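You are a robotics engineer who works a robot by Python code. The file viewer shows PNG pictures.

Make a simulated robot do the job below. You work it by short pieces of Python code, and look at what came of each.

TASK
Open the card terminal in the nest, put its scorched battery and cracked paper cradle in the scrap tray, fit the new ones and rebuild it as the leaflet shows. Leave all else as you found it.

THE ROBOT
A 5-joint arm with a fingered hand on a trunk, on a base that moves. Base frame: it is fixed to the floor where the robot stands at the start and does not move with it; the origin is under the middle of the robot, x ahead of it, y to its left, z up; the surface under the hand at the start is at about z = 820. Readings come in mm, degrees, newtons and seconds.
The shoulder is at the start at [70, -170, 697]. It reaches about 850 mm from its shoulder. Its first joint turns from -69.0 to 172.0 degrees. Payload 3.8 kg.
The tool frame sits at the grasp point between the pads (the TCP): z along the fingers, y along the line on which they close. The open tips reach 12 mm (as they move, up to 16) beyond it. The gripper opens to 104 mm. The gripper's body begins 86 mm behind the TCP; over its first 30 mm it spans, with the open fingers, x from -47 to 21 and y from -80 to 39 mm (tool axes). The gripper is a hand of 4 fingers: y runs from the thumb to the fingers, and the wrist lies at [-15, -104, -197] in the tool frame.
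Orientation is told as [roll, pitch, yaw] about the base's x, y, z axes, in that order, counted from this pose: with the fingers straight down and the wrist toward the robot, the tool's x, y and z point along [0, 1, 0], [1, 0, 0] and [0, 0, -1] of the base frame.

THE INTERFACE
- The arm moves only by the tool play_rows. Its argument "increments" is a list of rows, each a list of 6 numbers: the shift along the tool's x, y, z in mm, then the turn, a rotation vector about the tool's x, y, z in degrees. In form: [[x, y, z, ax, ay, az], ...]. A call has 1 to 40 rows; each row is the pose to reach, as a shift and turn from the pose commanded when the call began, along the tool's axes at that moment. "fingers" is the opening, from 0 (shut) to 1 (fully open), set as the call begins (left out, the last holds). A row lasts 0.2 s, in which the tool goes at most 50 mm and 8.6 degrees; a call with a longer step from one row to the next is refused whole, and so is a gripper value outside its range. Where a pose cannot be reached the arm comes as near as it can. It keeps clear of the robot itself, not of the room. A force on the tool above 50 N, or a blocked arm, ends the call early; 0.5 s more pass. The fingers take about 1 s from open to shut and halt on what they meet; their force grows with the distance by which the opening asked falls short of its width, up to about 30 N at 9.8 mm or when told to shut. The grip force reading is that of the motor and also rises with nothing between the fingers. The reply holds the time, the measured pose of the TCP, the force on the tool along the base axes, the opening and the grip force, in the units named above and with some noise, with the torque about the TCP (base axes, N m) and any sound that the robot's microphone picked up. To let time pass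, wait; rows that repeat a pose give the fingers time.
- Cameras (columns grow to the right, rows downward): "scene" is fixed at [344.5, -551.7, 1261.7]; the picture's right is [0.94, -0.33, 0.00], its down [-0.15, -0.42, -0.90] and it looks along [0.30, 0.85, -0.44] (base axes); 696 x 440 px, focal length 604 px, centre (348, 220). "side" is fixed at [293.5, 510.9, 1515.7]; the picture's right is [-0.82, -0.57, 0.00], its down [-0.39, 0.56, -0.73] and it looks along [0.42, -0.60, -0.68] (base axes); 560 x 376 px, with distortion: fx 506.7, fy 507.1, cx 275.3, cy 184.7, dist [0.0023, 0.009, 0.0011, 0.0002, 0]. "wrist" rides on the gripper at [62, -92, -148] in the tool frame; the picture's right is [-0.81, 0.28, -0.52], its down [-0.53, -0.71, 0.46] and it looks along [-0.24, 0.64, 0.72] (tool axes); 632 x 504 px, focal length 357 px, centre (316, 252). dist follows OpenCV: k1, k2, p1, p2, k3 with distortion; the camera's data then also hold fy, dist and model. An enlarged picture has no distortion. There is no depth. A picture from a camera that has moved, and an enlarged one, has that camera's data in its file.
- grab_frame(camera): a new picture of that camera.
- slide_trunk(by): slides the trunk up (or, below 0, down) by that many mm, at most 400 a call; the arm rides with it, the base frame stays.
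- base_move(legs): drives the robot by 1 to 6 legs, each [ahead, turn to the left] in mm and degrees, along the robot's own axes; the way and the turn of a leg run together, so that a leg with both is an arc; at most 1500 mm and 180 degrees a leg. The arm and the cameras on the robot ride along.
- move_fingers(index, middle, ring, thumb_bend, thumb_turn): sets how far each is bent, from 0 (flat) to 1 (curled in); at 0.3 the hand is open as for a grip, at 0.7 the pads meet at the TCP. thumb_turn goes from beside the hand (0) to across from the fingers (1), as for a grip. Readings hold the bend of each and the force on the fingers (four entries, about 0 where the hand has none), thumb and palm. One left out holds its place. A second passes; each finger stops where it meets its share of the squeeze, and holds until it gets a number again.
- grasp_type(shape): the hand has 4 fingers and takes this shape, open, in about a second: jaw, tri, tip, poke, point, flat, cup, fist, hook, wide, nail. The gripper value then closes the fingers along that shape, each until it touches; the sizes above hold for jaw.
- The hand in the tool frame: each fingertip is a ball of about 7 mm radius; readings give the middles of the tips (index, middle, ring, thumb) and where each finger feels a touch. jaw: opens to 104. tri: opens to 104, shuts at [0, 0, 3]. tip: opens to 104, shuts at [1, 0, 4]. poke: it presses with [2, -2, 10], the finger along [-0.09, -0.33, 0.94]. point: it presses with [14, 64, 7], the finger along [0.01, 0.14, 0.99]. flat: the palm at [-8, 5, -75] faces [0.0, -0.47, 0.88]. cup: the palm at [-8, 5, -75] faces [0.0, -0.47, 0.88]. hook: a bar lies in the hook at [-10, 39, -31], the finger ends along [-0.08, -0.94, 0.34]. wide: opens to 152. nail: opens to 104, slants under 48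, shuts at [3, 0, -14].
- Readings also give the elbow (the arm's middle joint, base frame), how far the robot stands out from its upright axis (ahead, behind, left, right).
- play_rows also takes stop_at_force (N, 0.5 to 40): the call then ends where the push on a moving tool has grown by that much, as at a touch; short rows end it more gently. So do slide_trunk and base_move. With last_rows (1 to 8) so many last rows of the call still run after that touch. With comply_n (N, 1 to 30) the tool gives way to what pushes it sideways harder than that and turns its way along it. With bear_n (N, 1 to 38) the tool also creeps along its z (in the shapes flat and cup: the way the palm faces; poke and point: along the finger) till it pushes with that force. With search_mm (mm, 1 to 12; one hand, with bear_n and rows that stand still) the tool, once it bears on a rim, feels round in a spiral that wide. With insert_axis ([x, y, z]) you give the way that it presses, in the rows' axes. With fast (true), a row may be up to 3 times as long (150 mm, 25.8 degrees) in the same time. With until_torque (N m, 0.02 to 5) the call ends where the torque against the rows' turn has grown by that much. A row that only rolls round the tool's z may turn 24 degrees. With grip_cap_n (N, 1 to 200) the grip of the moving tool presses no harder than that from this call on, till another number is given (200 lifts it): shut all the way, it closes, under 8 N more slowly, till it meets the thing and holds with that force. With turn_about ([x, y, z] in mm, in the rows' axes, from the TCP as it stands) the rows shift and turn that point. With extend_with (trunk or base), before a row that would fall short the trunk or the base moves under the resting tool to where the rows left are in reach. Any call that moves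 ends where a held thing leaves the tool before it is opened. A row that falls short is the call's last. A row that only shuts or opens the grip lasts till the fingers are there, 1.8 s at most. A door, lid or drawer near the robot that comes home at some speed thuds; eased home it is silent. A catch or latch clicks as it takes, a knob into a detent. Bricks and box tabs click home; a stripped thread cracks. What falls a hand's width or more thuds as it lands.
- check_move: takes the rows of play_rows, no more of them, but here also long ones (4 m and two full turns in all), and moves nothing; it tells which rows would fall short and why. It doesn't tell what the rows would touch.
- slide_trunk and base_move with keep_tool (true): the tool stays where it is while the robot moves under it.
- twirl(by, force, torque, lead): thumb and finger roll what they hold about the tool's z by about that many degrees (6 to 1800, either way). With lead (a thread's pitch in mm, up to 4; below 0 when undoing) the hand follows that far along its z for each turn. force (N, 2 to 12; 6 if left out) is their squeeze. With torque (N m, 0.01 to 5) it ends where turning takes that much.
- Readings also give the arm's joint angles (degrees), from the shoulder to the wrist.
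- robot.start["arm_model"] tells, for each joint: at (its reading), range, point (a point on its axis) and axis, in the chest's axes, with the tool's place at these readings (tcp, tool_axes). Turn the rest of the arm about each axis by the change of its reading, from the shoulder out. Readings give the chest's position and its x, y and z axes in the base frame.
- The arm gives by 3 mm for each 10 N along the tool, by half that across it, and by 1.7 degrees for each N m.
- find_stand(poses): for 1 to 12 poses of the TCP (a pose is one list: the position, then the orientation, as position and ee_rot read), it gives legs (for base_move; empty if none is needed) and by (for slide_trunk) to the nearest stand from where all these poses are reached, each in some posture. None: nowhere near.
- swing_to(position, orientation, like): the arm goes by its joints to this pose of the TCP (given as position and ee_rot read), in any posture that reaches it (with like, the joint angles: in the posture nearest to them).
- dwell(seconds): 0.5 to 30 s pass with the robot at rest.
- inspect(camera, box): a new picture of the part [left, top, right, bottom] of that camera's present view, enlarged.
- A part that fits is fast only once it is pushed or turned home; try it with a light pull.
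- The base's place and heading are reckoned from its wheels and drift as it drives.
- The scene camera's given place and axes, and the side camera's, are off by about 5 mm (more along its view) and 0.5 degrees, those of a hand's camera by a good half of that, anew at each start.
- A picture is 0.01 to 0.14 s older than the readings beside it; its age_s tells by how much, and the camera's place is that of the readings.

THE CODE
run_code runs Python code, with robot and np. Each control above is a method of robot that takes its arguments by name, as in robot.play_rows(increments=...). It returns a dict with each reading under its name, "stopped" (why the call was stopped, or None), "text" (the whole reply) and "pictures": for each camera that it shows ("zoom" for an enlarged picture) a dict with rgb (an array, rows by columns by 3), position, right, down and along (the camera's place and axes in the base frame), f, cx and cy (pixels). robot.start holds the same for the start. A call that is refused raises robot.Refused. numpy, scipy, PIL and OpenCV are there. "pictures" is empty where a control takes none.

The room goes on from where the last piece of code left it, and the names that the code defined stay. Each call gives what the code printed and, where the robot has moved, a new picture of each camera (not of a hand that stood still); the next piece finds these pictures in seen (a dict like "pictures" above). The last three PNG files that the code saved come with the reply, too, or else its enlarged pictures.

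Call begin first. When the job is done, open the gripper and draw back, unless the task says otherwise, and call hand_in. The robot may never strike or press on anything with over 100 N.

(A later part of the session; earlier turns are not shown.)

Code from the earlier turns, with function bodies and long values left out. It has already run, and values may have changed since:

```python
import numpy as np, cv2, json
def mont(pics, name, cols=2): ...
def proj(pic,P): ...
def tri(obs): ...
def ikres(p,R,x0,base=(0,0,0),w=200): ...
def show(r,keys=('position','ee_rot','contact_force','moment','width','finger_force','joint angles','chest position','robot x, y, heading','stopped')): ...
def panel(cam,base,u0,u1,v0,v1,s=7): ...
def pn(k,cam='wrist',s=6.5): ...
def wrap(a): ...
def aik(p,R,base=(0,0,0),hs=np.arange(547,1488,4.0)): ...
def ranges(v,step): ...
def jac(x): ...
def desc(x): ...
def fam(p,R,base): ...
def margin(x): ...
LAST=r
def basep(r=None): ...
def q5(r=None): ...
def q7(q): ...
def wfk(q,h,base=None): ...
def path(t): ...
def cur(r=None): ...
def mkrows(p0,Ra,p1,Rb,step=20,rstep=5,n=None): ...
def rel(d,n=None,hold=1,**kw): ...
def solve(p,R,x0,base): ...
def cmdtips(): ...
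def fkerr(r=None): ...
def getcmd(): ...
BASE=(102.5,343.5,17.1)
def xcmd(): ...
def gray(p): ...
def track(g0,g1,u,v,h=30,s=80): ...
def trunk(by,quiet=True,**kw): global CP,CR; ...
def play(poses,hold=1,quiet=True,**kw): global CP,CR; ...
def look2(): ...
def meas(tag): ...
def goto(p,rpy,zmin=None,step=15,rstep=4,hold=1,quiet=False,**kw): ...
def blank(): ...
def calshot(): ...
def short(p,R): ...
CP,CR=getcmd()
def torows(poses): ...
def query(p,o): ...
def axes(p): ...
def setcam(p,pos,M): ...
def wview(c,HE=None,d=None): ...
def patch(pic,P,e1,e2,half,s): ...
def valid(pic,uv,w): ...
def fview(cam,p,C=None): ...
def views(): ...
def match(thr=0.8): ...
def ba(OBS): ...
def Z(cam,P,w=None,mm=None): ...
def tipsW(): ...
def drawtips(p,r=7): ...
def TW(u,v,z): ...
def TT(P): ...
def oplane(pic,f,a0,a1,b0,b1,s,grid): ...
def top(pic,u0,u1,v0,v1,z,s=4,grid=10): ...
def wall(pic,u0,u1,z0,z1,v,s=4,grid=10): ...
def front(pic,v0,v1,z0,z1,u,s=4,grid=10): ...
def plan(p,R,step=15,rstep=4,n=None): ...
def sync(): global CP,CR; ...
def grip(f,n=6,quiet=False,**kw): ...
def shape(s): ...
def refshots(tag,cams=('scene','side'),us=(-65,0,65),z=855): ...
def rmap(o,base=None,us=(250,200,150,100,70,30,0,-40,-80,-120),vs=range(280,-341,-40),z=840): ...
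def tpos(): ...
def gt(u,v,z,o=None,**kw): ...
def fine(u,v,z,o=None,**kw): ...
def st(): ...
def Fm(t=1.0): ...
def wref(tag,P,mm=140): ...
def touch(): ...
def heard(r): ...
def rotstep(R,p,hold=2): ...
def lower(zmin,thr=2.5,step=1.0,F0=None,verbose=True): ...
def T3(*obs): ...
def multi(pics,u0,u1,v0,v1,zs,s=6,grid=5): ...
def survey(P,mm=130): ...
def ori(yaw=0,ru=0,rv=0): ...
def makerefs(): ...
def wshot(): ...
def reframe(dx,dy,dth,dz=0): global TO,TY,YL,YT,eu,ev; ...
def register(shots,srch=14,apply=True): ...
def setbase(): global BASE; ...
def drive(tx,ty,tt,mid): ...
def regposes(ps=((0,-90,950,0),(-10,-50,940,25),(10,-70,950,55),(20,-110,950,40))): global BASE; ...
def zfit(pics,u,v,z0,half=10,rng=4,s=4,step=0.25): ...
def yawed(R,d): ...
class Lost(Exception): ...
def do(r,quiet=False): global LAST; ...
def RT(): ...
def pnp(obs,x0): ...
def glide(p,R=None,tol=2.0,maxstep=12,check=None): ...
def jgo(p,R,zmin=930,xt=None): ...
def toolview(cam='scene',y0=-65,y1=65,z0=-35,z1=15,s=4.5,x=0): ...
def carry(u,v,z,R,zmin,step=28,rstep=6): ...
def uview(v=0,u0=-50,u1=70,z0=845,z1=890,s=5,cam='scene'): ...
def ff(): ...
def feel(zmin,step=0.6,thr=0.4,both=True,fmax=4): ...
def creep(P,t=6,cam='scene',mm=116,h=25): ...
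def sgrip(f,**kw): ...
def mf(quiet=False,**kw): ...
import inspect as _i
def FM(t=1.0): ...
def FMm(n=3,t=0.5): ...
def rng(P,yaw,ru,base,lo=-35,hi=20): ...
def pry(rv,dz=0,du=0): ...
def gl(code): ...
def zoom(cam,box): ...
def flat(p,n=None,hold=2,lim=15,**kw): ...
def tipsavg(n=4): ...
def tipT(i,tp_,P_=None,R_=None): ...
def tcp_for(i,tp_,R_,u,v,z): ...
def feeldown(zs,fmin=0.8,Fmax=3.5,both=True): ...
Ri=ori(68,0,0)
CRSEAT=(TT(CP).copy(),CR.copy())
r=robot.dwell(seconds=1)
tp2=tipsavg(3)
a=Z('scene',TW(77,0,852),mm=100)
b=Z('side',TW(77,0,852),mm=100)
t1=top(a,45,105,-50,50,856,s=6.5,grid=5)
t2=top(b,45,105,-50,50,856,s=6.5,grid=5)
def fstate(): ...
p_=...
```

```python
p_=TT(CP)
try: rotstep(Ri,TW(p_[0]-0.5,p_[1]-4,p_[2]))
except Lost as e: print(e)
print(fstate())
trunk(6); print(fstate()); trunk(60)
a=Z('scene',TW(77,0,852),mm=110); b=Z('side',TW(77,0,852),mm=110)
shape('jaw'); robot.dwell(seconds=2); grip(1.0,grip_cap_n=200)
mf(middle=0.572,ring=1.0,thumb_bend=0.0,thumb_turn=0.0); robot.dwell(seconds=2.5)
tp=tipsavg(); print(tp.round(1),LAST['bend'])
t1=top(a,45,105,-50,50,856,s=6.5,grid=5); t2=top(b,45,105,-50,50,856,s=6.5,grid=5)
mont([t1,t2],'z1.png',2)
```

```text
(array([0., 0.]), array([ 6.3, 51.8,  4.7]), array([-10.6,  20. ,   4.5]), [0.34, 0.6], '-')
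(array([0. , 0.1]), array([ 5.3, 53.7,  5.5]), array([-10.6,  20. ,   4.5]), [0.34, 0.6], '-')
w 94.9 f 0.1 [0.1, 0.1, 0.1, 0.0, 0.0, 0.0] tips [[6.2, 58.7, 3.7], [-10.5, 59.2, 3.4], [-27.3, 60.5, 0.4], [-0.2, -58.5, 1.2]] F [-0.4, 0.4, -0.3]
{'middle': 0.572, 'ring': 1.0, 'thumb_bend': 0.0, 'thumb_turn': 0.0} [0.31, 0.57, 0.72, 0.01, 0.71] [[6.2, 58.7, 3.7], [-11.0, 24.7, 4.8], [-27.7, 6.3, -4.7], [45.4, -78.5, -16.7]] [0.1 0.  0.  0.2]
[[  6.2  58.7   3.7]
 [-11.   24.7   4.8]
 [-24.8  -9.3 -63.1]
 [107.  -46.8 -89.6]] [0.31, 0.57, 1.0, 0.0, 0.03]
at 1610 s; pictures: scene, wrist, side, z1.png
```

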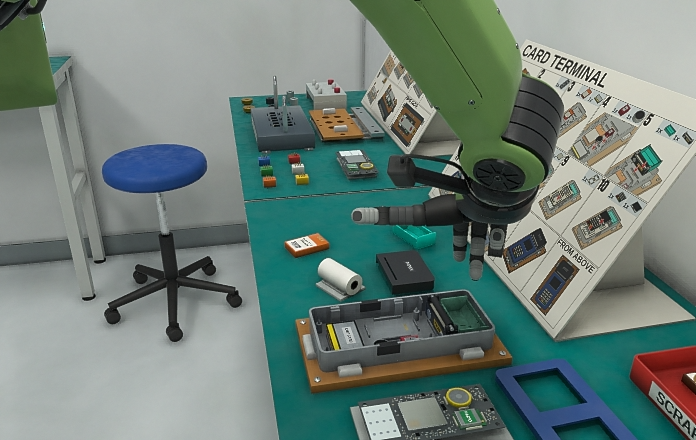

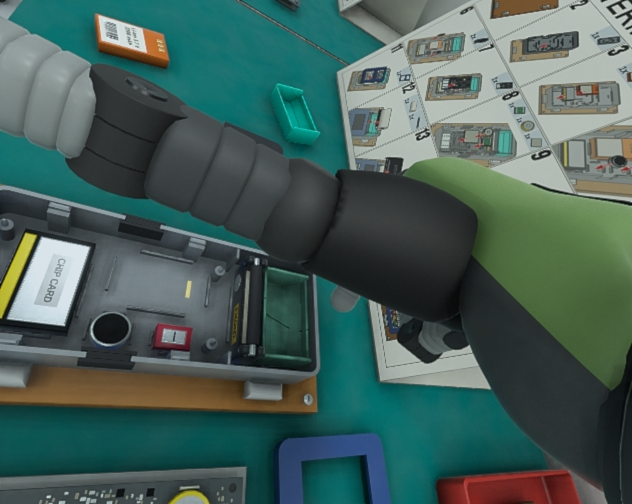

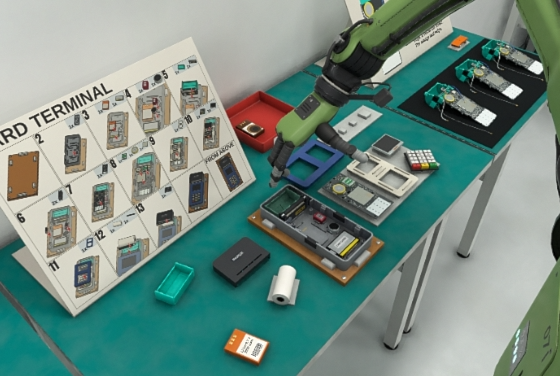

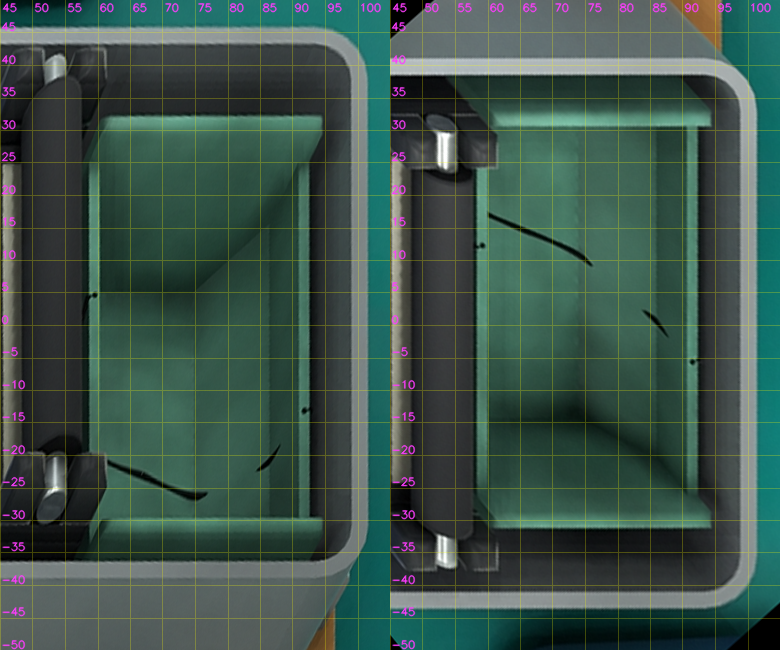

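```python
fine(61,-36.5,866,Ri,zmin=864)
trunk(855-CP[2]); print(fstate()); trunk(850.2-CP[2]); print(fstate())
for i in range(7):
    p_=TT(CP); rotstep(Ri,TW(p_[0],p_[1]+0.6,p_[2])); s_=fstate(); print(TT(CP).round(1),s_)
    if s_[0][0]>0.25: break
do(robot.play_rows(increments=[[0]*6],grip_cap_n=12),True)
mf(middle=0.70,quiet=True); print(FM(1)[0],fstate(),heard(LAST))
CRSEAT=(TT(CP).copy(),CR.copy()); print(CRSEAT[0])
try:
    for dz in (1.5,1.5,1.5):
        trunk(dz); Fq=FM(0.5)[0]; print(Fq,fstate(),heard(LAST))
        if Fq[2]<-1.0: break
except Lost as e: print('LOST',e)
a=Z('scene',TW(67,0,848),mm=130); b=Z('side',TW(77,0,852),mm=100)
mont([a,b],'z1.png',2)
```

```text
T cmd [ 61.   -36.4  865.98] [ 0.02 -0.02 61.72] read [ 59.9  -36.45 865.4 ] [-0.1, 0.0, 61.7] F [-0.4, -0.3, -0.2] w 157.8 
(array([0., 0.]), array([ 6.2, 58.7,  3.7]), array([-11. ,  24.7,   4.8]), [0.31, 0.57], '-')
(array([0. , 0.1]), array([ 6.2, 58.7,  3.7]), array([-11. ,  24.7,   4.8]), [0.31, 0.57], '-')
[ 61.  -35.8 850.2] (array([0.1, 0. ]), array([ 6.2, 58.7,  3.7]), array([-11. ,  24.7,   4.8]), [0.31, 0.57], '-')
[ 61.  -35.2 850.2] (array([0.1, 0. ]), array([ 6.2, 58.7,  3.7]), array([-11. ,  24.7,   4.8]), [0.31, 0.57], '-')
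[ 61.  -34.6 850.2] (array([0., 0.]), array([ 6.2, 58.7,  3.7]), array([-11. ,  24.7,   4.8]), [0.31, 0.57], '-')
[ 61.  -34.  850.2] (array([0., 0.]), array([ 6.2, 58.7,  3.7]), array([-11. ,  24.7,   4.8]), [0.31, 0.57], '-')
[ 61.  -33.4 850.2] (array([0.7, 0. ]), array([ 6.2, 58.7,  3.7]), array([-11. ,  24.7,   4.8]), [0.32, 0.57], ' [[11.3, 64.1, -0.4], -, -, -]')
[0.44 0.48 1.54] (array([2.3, 3. ]), array([ 6.3, 55.6,  3.4]), array([-11.9,  13.4,   5.5]), [0.33, 0.63], ' [[10.2, 63.0, 0.5], [-12.7, 9.2, 7.0], -, -]') []
[ 61.  -33.4 850.2]
[-0.16  0.35 -0.91] (array([1.9, 2.6]), array([ 6.3, 55.6,  3.4]), array([-12.2,  13.1,   7. ]), [0.33, 0.63], ' [[9.8, 63.1, -0.3], [-13.2, 7.8, 6.9], -, -]') []
[-0.12  1.06 -0.99] (array([1.6, 2.6]), array([ 6.3, 55.6,  3.4]), array([-12.2,  13.4,   6.8]), [0.33, 0.63], ' [[10.8, 63.0, 0.4], [-13.5, 8.9, 7.2], -, -]') []
[ 0.01  0.61 -0.97] (array([1.8, 2.3]), array([ 6.3, 55.6,  3.4]), array([-12.2,  13.4,   6.8]), [0.33, 0.63], ' [[9.7, 63.4, 0.2], [-14.0, 7.9, 7.0], -, -]') []
at 1629 s; pictures: scene, wrist, side, z1.png
```

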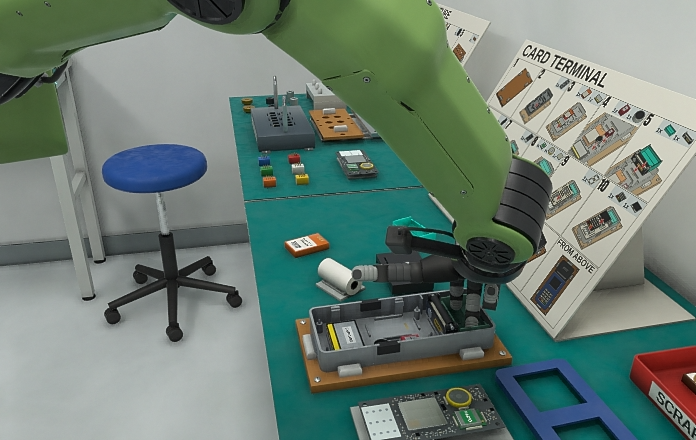

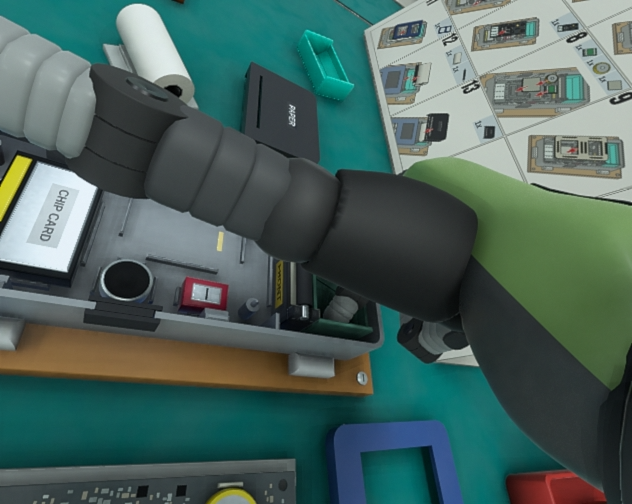

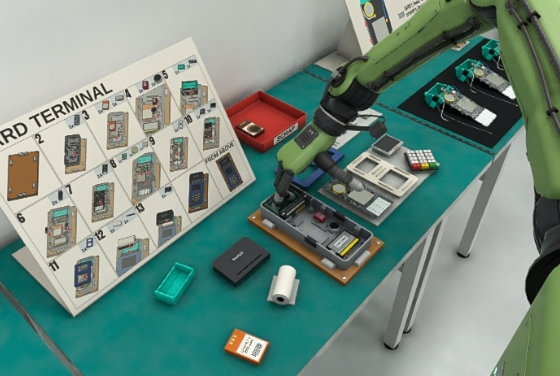

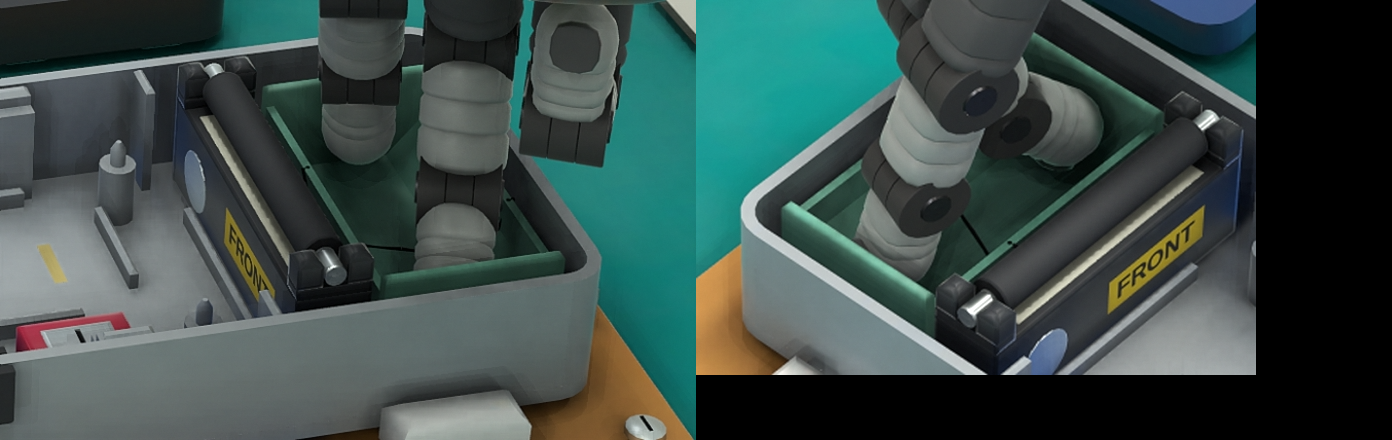

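```python
trunk(850.6-CP[2])
try: mf(middle=0.572,quiet=True)
except Lost as e: print(e)
p_=TT(CP); rotstep(Ri,TW(p_[0],p_[1]-2.8,p_[2])); print(fstate())
trunk(6); print(fstate()); trunk(64)
print([(yw,rng(TW(95,0,858),yw,0,BASE,-45,25)) for yw in (-10,0,10)])
for rv in (-15,-20,-25,-30): print(rv,fam(TW(95,0,858),ori(0,0,rv),BASE))
do(robot.play_rows(increments=[[0]*6],grip_cap_n=200),True)
shape('tip'); robot.dwell(seconds=2.5); grip(0.17); print(tipsavg().round(1))
```

```text
(array([0.1, 0.1]), array([ 6.1, 57.5,  2.6]), array([-10.8,  23.9,   4.1]), [0.31, 0.57], '-')
(array([0., 0.]), array([ 6.1, 57.5,  2.6]), array([-10.8,  23.9,   4.1]), [0.31, 0.57], '-')
[(-10, (-38, -13, 26)), (0, (-34, 0, 35)), (10, (-32, 12, 45))]
-15 [ -48.4   125.47  121.75  -47.44  136.66 1152.54]
-20 [ -41.88  119.39  125.95  -51.55  129.33 1120.24]
-25 [ -34.99  112.36  129.53  -55.01  120.89 1089.14]
-30 [ -27.55  103.62  132.47  -57.83  110.59 1060.8 ]
w 16.6 f 0.1 [0.0, 0.0, 0.1, 0.0, 0.0, 0.0] tips [[0.2, 15.9, 3.6], [-9.1, -3.9, -46.9], [-25.2, -7.7, -55.5], [0.4, -16.8, 2.8]] F [0.2, -1.0, -0.2]
[[  0.2  15.9   3.6]
 [ -9.1  -3.9 -46.9]
 [-25.2  -7.7 -55.5]
 [  0.4 -16.8   2.8]]
at 1643 s; pictures: scene, wrist, side
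```

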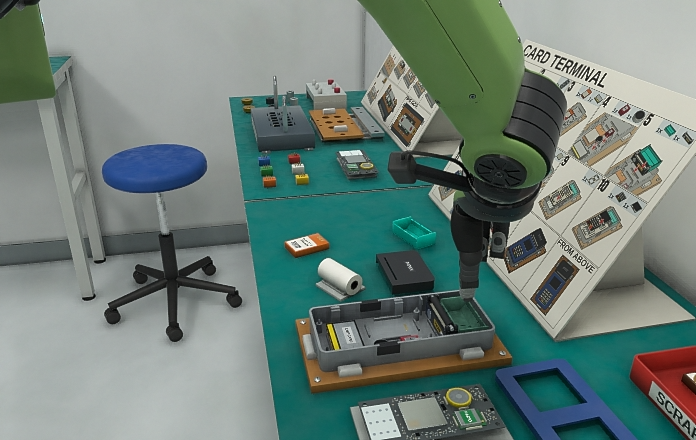

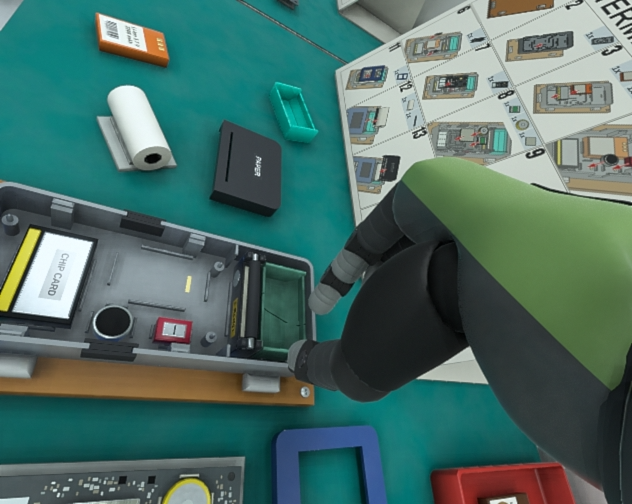

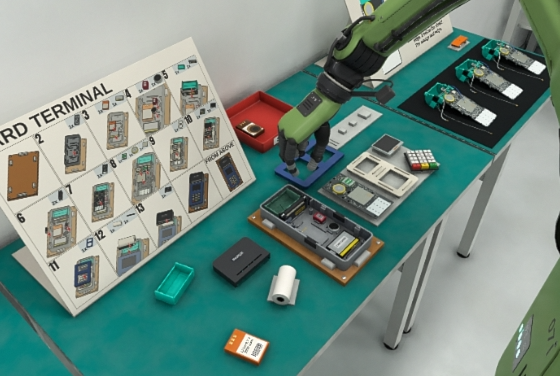

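```python
for ru in (15,20,25,30): print('left',ru,fam(TW(77,33,858),ori(90,ru),BASE))
for ru in (-15,-20,-25,-30): print('right',ru,fam(TW(77,-33,858),ori(90,ru),BASE))
a=Z('scene',TW(77,0,852),mm=110); b=Z('side',TW(77,0,852),mm=110)
t1=top(a,45,105,-50,50,856,s=6.5,grid=5); t2=top(b,45,105,-50,50,856,s=6.5,grid=5)
mont([t1,t2],'z1.png',2)
```

```text
left 15 None
left 20 None
left 25 None
left 30 None
right -15 [ -59.92  136.13   82.23   39.03   68.02 1193.65]
right -20 [ -64.85  139.83   81.85   33.94   69.7  1223.24]
right -25 None
right -30 None
at 1643 s; pictures: z1.png
```

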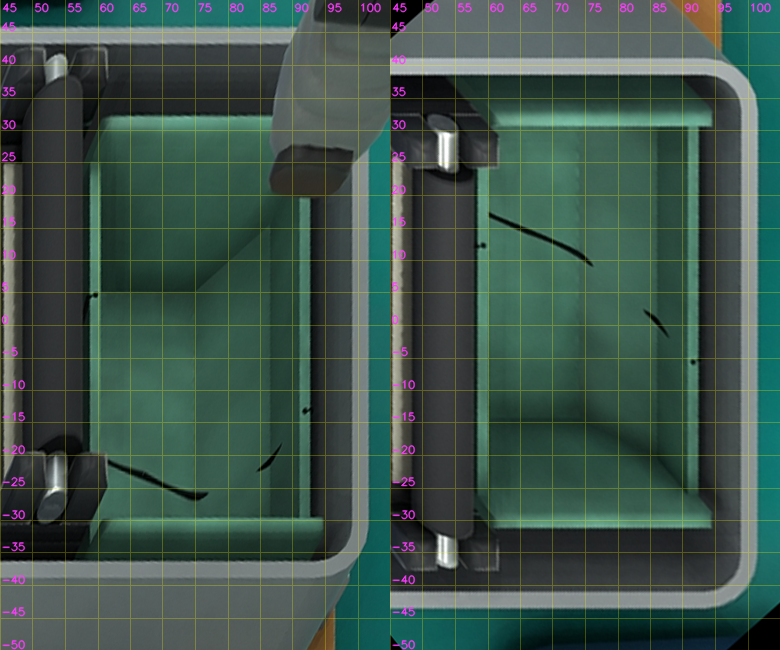

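```python
tp=np.array([[0.3,16,3.8],[-9,-4,-47],[-25,-7.5,-55.5],[0.2,-16.7,2.9]])
Rp=ori(90,-19)
tgt=tcp_for(0,tp,Rp,77.2,-19.7,849.0); print(tgt,tipT(3,tp,TW(*tgt),Rp),fam(TW(*tgt),Rp,BASE))
gt(tgt[0],tgt[1],895,Rp,zmin=890)
fine(tgt[0],tgt[1],tgt[2]+16,Rp,zmin=tgt[2]+14)
feeldown([tgt[2]+d_ for d_ in (11,7,4,2,1,0)],fmin=0.4,Fmax=1.2,both=False)
a=Z('scene',TW(77,-30,858),mm=110); b=Z('side',TW(77,-25,856),mm=110)
mont([a,b],'z1.png',2)
```

```text
[ 77.5  -33.59 857.8 ] [ 77.3  -50.33 860.5 ] [ -63.85  139.04   81.82   35.08   69.27 1216.77]
T cmd [ 77.35 -33.53 873.71] [ 0.01 18.99 83.72] read [ 76.96 -33.27 874.4 ] [-0.1, 19.0, 83.7] F [-0.3, 0.0, -0.4] w 16.6 
868.8 [0.1 0.1 0.  0.1] - [ 0.09  0.09 -0.1 ] []
864.8 [0.  0.1 0.  0. ] - [-0.09 -0.17  0.26] []
861.8 [0.  0.  0.1 0. ] - [ 0.27 -0.13  0.1 ] []
859.8 [0.1 0.  0.  0. ] - [-0.12 -0.22 -0.14] []
858.8 [0.  0.  0.  0.1] - [-0.04  0.27  0.36] []
857.8 [0.1 0.  0.1 0.1] - [0.28 0.27 0.38] []
at 1656 s; pictures: scene, wrist, side, z1.png
```

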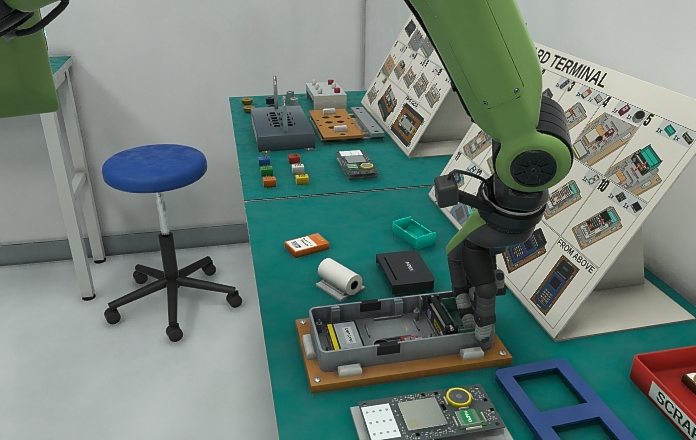

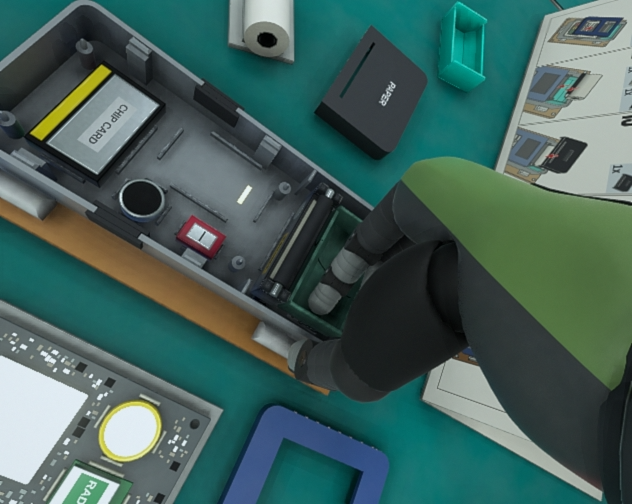

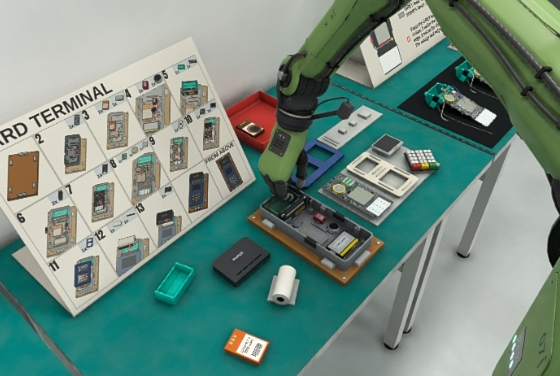

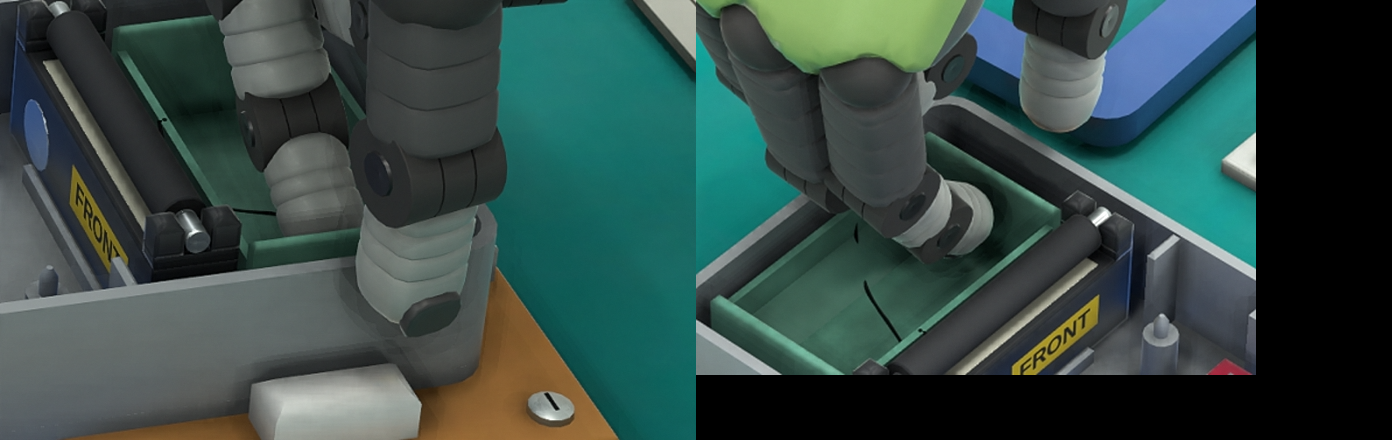

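```python
trunk(-1.6); print(ff())
sgrip(0,grip_cap_n=14); h1=heard(LAST); print(touch(),h1)
if not h1:
    for i in range(3):
        try: trunk(1.0)
        except Lost as e: print(e)
        h1=heard(LAST); print(LAST['contact_force'],LAST['finger forces'],LAST['finger_force'],LAST['width'],touch(),h1)
        if h1: break
a=Z('scene',TW(77,-20,858),mm=130); b=Z('side',TW(77,-15,856),mm=110)
sgrip(0.17); print(heard(LAST))
a2=Z('scene',TW(77,-20,858),mm=130); b2=Z('side',TW(77,-15,856),mm=110)
mont([a,b,a2,b2],'z1.png',2)
```

```text
[0.  0.1 0.  0.1]
   >> heard: pop
w 8.4 f 13.9 [8.7, 0.0, 0.0, 0.0, 12.1, 0.1] tips [[2.2, 3.1, 2.4], [-8.9, -3.3, -57.3], [-24.5, -3.8, -66.0], [-0.2, -10.8, 2.1]] F [-2.7, -3.2, 2.5]
 [[1.8, -1.4, 3.0], -, -, [0.3, -5.7, 2.6]] ['heard: pop']
w 18.4 f 0.0 [0.1, 0.0, 0.0, 0.0, 0.0, 0.0] tips [[0.5, 15.9, 4.2], [-9.0, -3.9, -46.7], [-24.8, -6.8, -55.7], [-0.3, -18.3, 3.0]] F [0.9, -0.6, -0.8]
[]
at 1661 s; pictures: scene, wrist, side, z1.png
```

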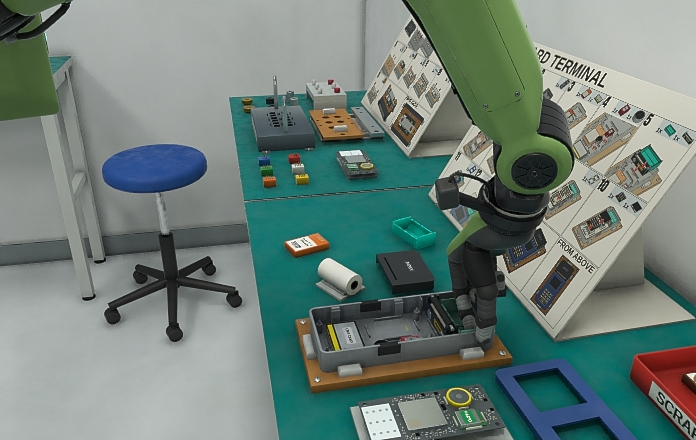

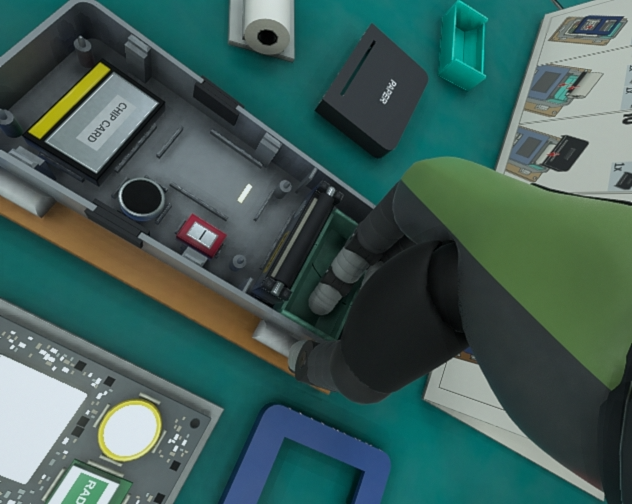

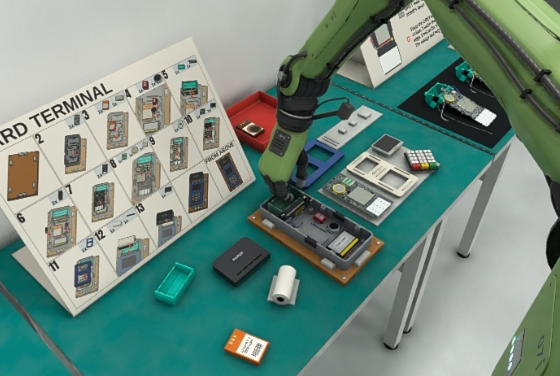

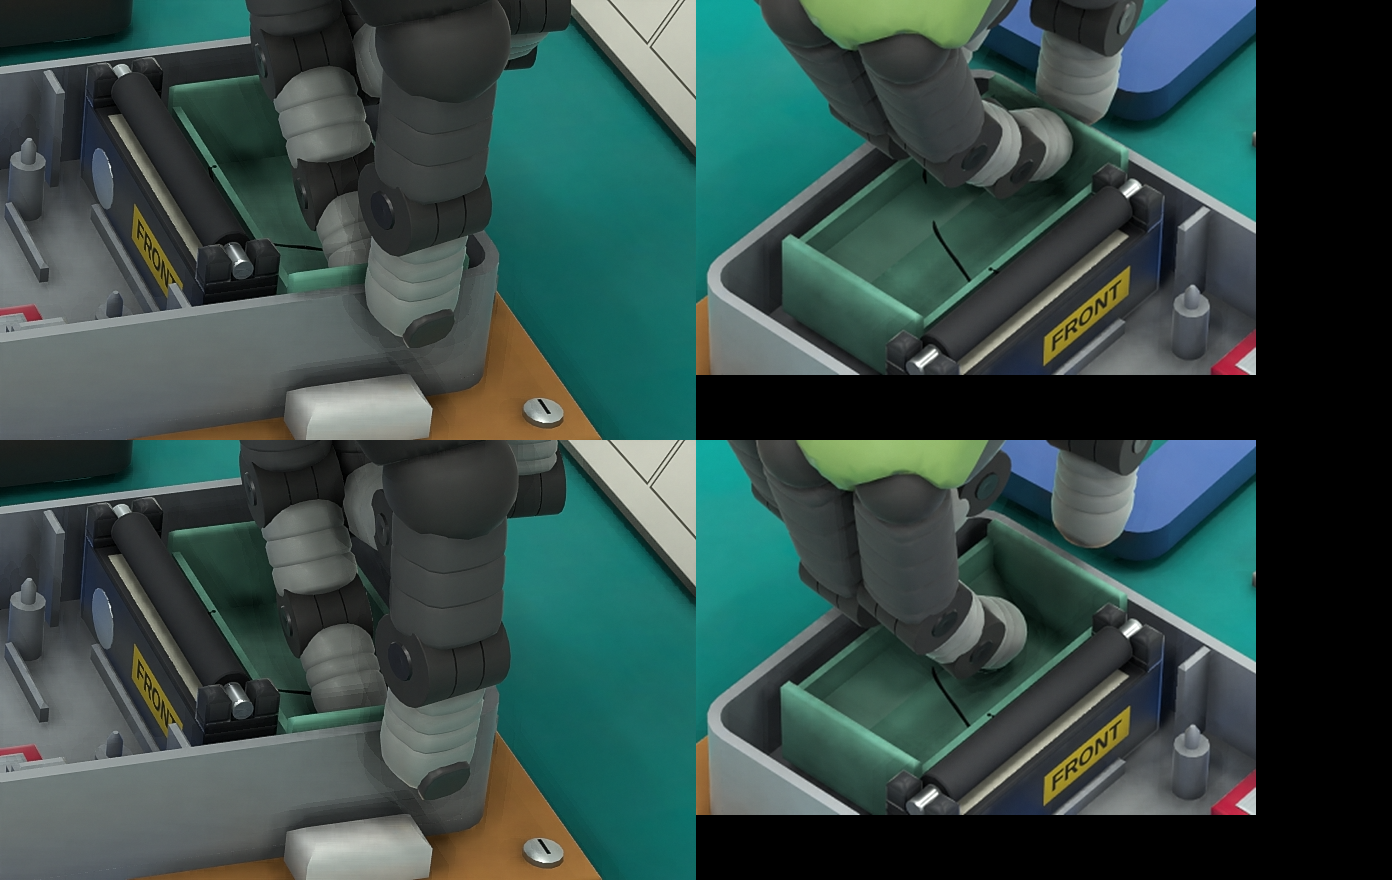

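```python
trunk(70)
def insidehand():
    do(robot.play_rows(increments=[[0]*6],grip_cap_n=200),True)
    shape('jaw'); robot.dwell(seconds=2); grip(1.0,quiet=True)
    mf(middle=0.572,ring=1.0,thumb_bend=0.0,thumb_turn=0.0,quiet=True); robot.dwell(seconds=2.5)
    print(tipsavg(2).round(1))
gt(60,-42,935,Ri,zmin=915)
insidehand()
a=Z('scene',TW(77,-5,852),mm=110); b=Z('side',TW(77,-5,852),mm=110)
mont([a,b],'z1.png',2)
```

```text
[[  6.5  57.3   2.6]
 [-10.9  24.2   3.8]
 [-25.8 -10.5 -62.6]
 [107.  -46.2 -89.9]]
at 1675 s; pictures: scene, wrist, side, z1.png
```

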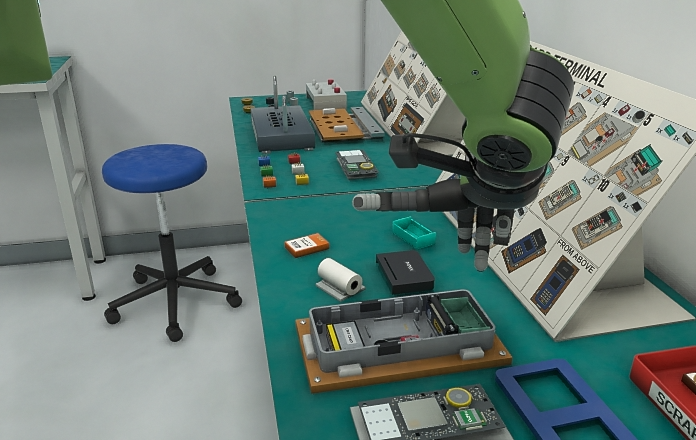

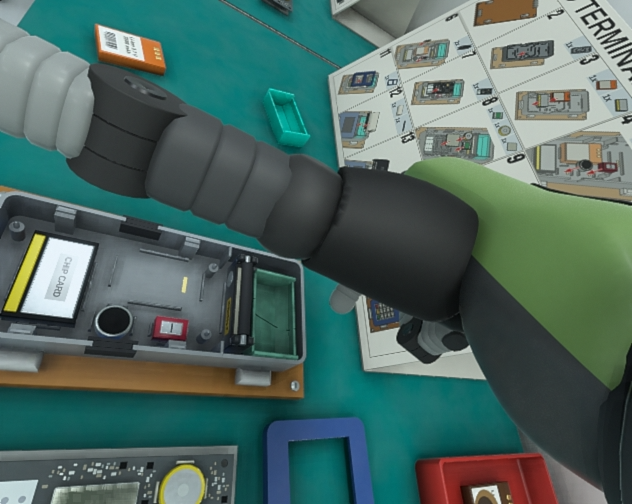

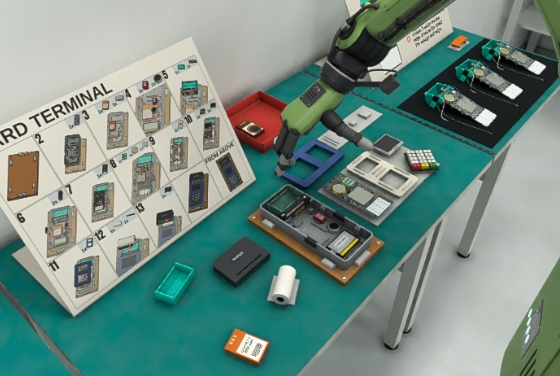

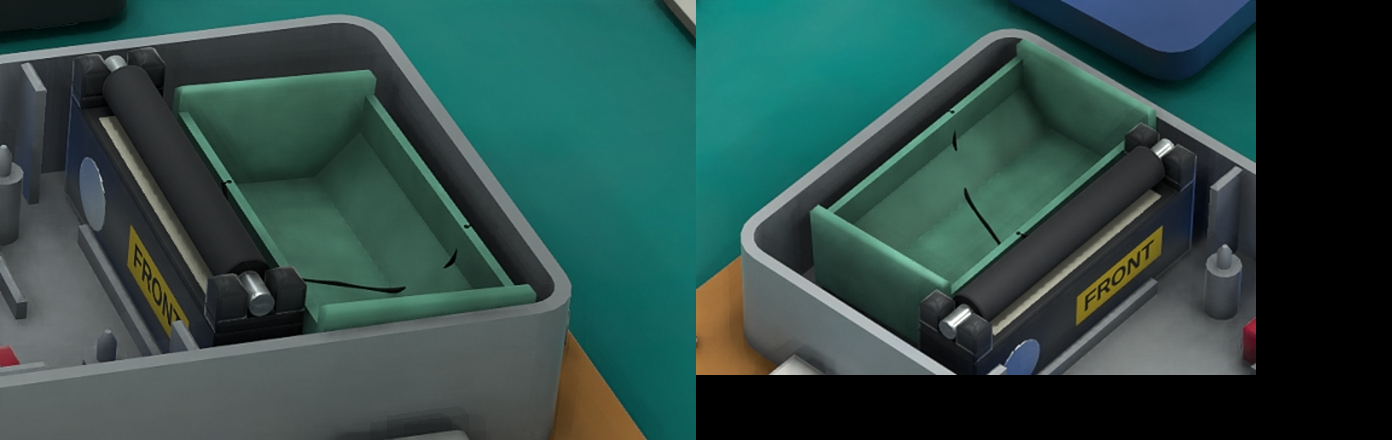

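```python
for nm,pa,pb in [('RL',(372,71),(119,205)),('FL',(179,87),(251,282)),('RR',(529,285),(325,40)),('FR',(324,306),(458,111))]:
    print(nm,T3((a,*pa),(b,*pb)))
t1=top(a,45,105,-50,50,857,s=6.5,grid=5); t2=top(b,45,105,-50,50,857,s=6.5,grid=5)
mont([t1,t2],'z1.png',2)
```

```text
RL (array([ 92.6,  24.6, 858.7]), array([0.1, 0.1]))
FL (array([ 58.9,  24.4, 860.3]), array([0., 0.]))
RR (array([ 92.6, -36.8, 860. ]), array([0.1, 0.1]))
FR (array([ 58.9, -37.4, 861.5]), array([0.2, 0.2]))
at 1675 s; pictures: z1.png
```

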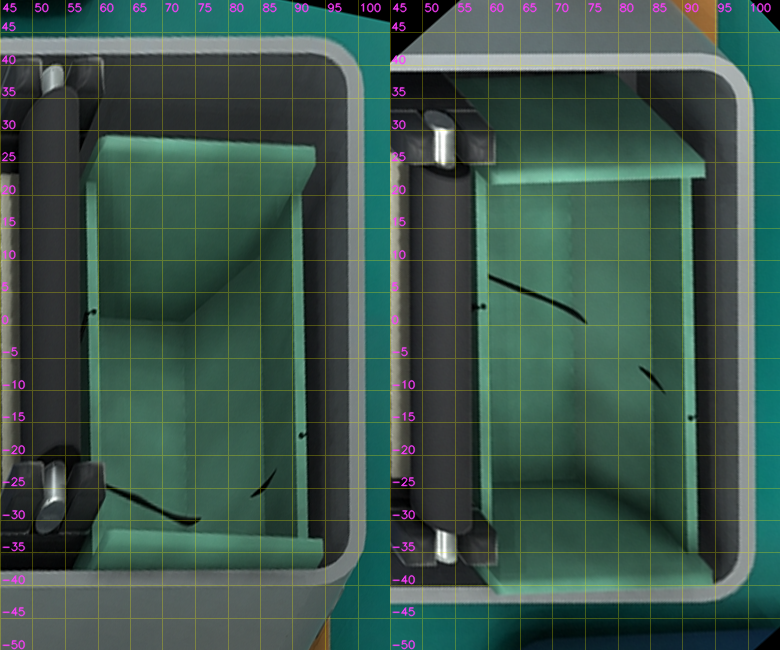

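```python
fine(59.8,-42.6,872,Ri,zmin=870)
for z_ in (864,859,856,853.6):
    trunk(z_-CP[2]); s_=fstate(); print(z_,s_)
    if s_[0].max()>0.3: break
p_=TT(CP); rotstep(Ri,TW(p_[0],p_[1]+3.2,p_[2])); print(fstate())
do(robot.play_rows(increments=[[0]*6],grip_cap_n=10),True)
mf(middle=0.70,quiet=True); print(FM(1)[0],fstate(),heard(LAST))
try:
    for dz in (1.5,2,3):
        trunk(dz); Fq=FM(0.5)[0]; print(Fq,fstate(),heard(LAST))
        if Fq[2]<-0.8: break
except Lost as e: print('LOST',e)
a=Z('scene',TW(67,0,855),mm=130); b=Z('side',TW(77,0,857),mm=110)
mont([a,b],'z1.png',2)
```

```text
T cmd [ 59.5  -42.89 872.19] [-0.06  0.02 61.71] read [ 59.26 -41.56 873.1 ] [-0.2, -0.1, 61.6] F [-0.1, 0.7, 0.2] w 156.9 
864 (array([0. , 0.1]), array([ 6.5, 57.3,  2.6]), array([-10.9,  24.2,   3.8]), [0.31, 0.57], '-')
859 (array([0. , 0.1]), array([ 6.5, 57.3,  2.6]), array([-10.9,  24.2,   3.8]), [0.31, 0.57], '-')
856 (array([0., 0.]), array([ 6.5, 57.3,  2.6]), array([-10.9,  24.2,   3.8]), [0.31, 0.57], '-')
853.6 (array([0., 0.]), array([ 6.5, 57.3,  2.6]), array([-10.9,  24.2,   3.8]), [0.31, 0.57], '-')
(array([0., 0.]), array([ 6.5, 57.3,  2.6]), array([-10.9,  24.2,   3.8]), [0.31, 0.57], '-')
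[0.41 0.57 0.3 ] (array([1.9, 1.9]), array([ 6.4, 56. ,  4.1]), array([-11.3,  13.9,   6. ]), [0.32, 0.63], ' [[9.5, 63.1, 8.1], [-12.8, 7.8, 6.2], -, -]') []
[-0.12  1.37 -0.34] (array([1.6, 2.8]), array([ 6.4, 57.2,  4.2]), array([-11.7,  12.8,   5.6]), [0.32, 0.64], ' [[10.3, 61.5, 7.4], [-12.8, 7.4, 6.0], -, -]') []
[ 0.28  1.02 -0.35] (array([1.3, 2.2]), array([ 6.4, 57.2,  4.2]), array([-11.7,  12.8,   5.6]), [0.33, 0.64], ' [[11.8, 61.5, 0.9], [-14.4, 8.3, 5.9], -, -]') []
[-0.03  0.98 -0.46] (array([1.2, 2.3]), array([ 7.9, 56.4,  4. ]), array([-10.6,  13.2,   5.7]), [0.33, 0.64], ' [[10.5, 62.1, 1.6], [-13.1, 7.7, 4.5], -, -]') []
at 1691 s; pictures: scene, wrist, side, z1.png
```

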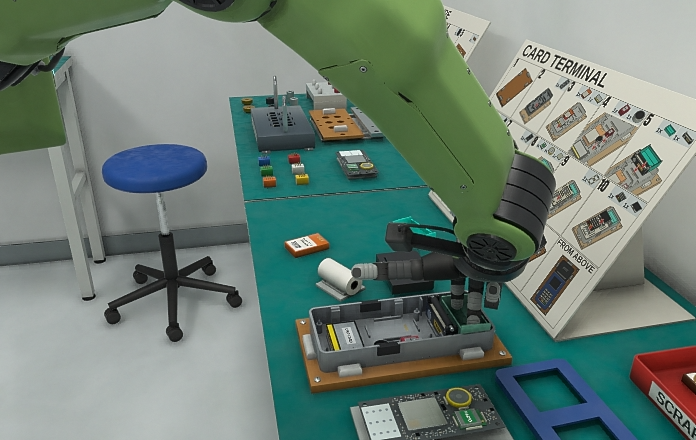

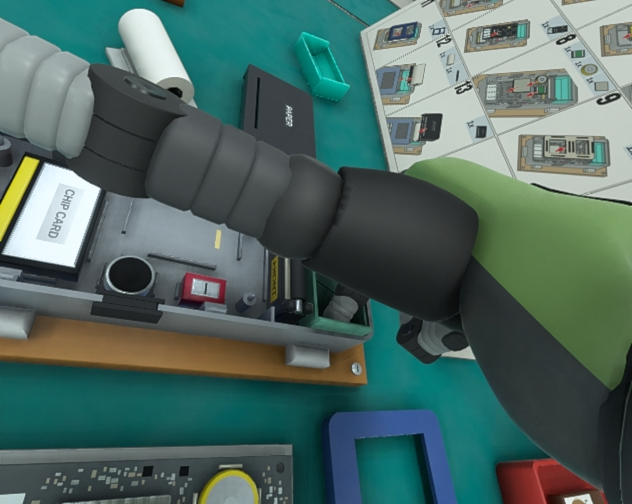

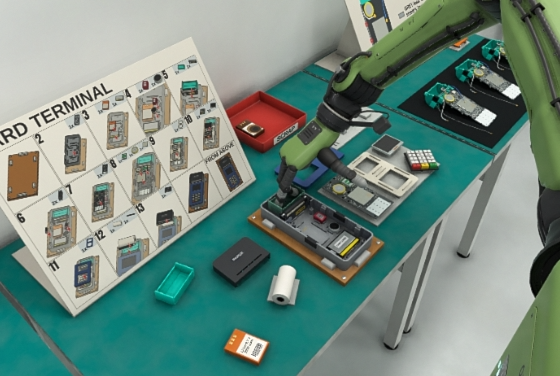

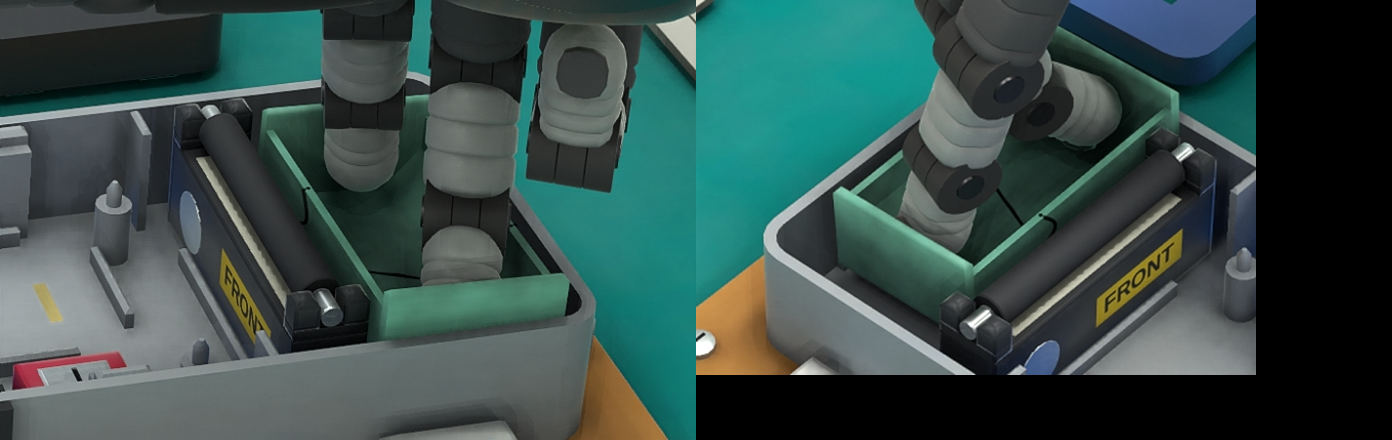

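```python
import inspect as _i
print(st())
print(TT(CP), BASE)
```

```text
T cmd [ 59.5  -39.69 860.1 ] [ 0.    0.   61.73] read [ 59.68 -39.9  860.4 ] [-0.1, -0.1, 61.8] F [0.5, 1.2, -0.8] w 156.1 
None
[ 59.5  -39.69 860.1 ] (129.3625, 238.72499999999997, 9.962507760373457)
at 1691 s; pictures: none, as the robot has not moved
```

```python
p=TT(CP).copy()
flat(TW(p[0],p[1]+2.5,p[2])); st()
print(FM(0.6))
for i in range(3):
    trunk(4); print(TT(CP), FM(0.5), ff())
a=Z('scene',TW(77,0,865),mm=130); b=Z('side',TW(77,0,865),mm=130)
mont([a,b],'z1.png',2)
```

```text
T cmd [ 59.5  -37.19 860.1 ] [ 0.    0.   61.29] read [ 59.48 -36.3  862.2 ] [-0.1, 0.0, 61.6] F [-0.7, -0.8, -0.3] w 156.1 
(array([ 0.01, -0.15, -0.31]), array([0.02, 0.02, 0.  ]))
[ 59.5  -37.19 864.1 ] (array([ 0.54, -0.07, -0.11]), array([ 0.  , -0.03,  0.01])) [1.6 1.6 0.  0. ]
[ 59.5  -37.19 868.1 ] (array([ 0.16, -0.25,  0.23]), array([0.02, 0.  , 0.03])) [1.6 1.6 0.2 0. ]
[ 59.5  -37.19 872.1 ] (array([-0.37, -0.18,  0.07]), array([ 0.02,  0.  , -0.01])) [1.5 1.6 0.1 0. ]
at 1696 s; pictures: scene, wrist, side, z1.png
```

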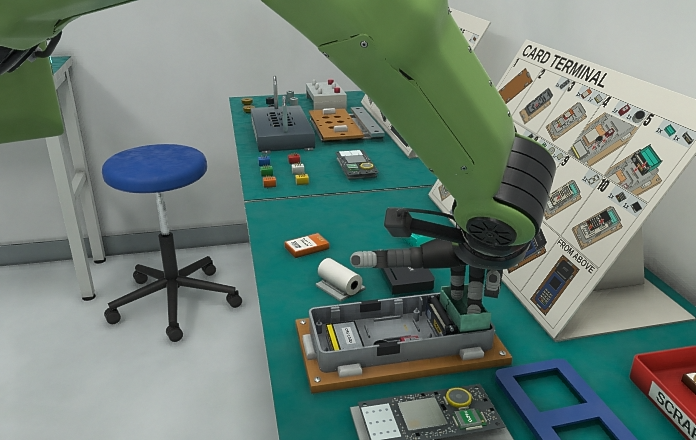

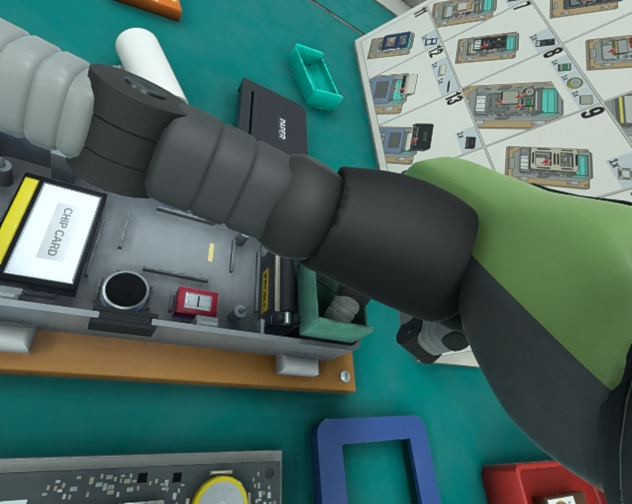

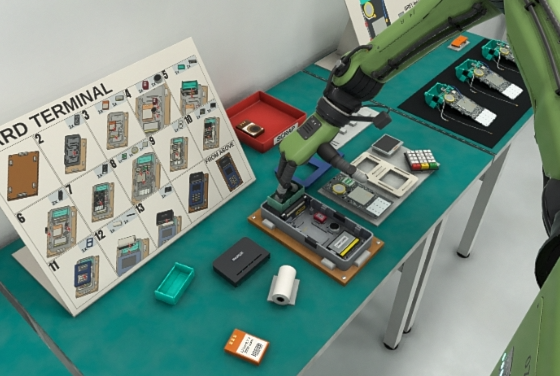

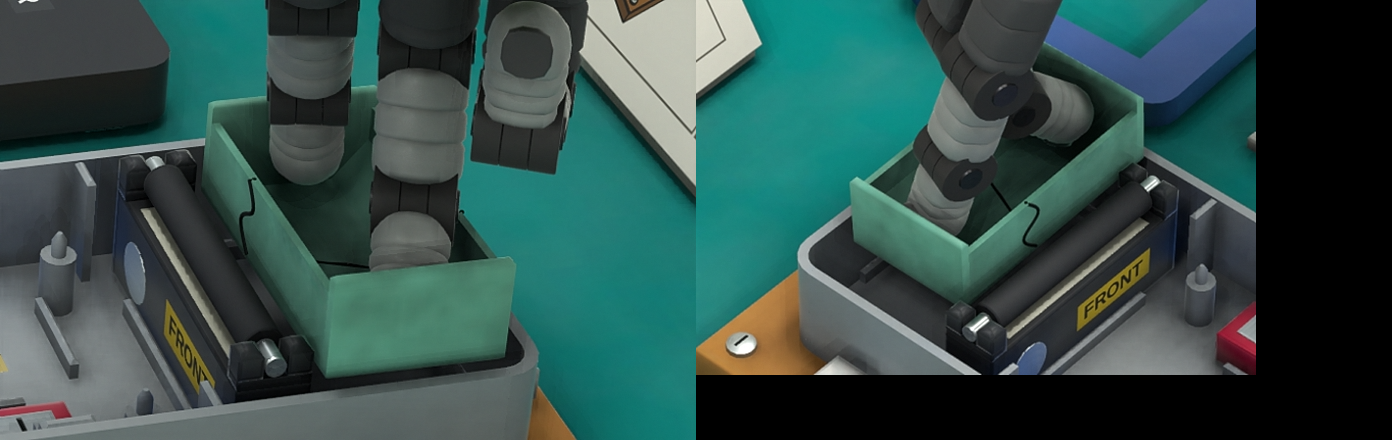

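```python
trunk(10); trunk(15); print(TT(CP), ff())
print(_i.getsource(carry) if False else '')
for (u,v,y) in [(270,-180,0),(255,-210,0),(260,-200,0),(250,-200,10),(255,-190,20),(255,-190,30),(255,-190,45),(255,-190,68)]:
    print(u,v,y,rng(TW(u,v,850),y,0,BASE))
a=Z('scene',TW(300,-180,840),mm=220); b=Z('side',TW(300,-180,840),mm=220)
mont([a,b],'z1.png',2)
```

```text
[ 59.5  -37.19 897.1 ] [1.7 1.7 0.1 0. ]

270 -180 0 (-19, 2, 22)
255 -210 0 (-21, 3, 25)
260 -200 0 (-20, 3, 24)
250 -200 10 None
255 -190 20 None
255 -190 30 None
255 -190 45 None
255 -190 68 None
at 1698 s; pictures: scene, wrist, side, z1.png
```

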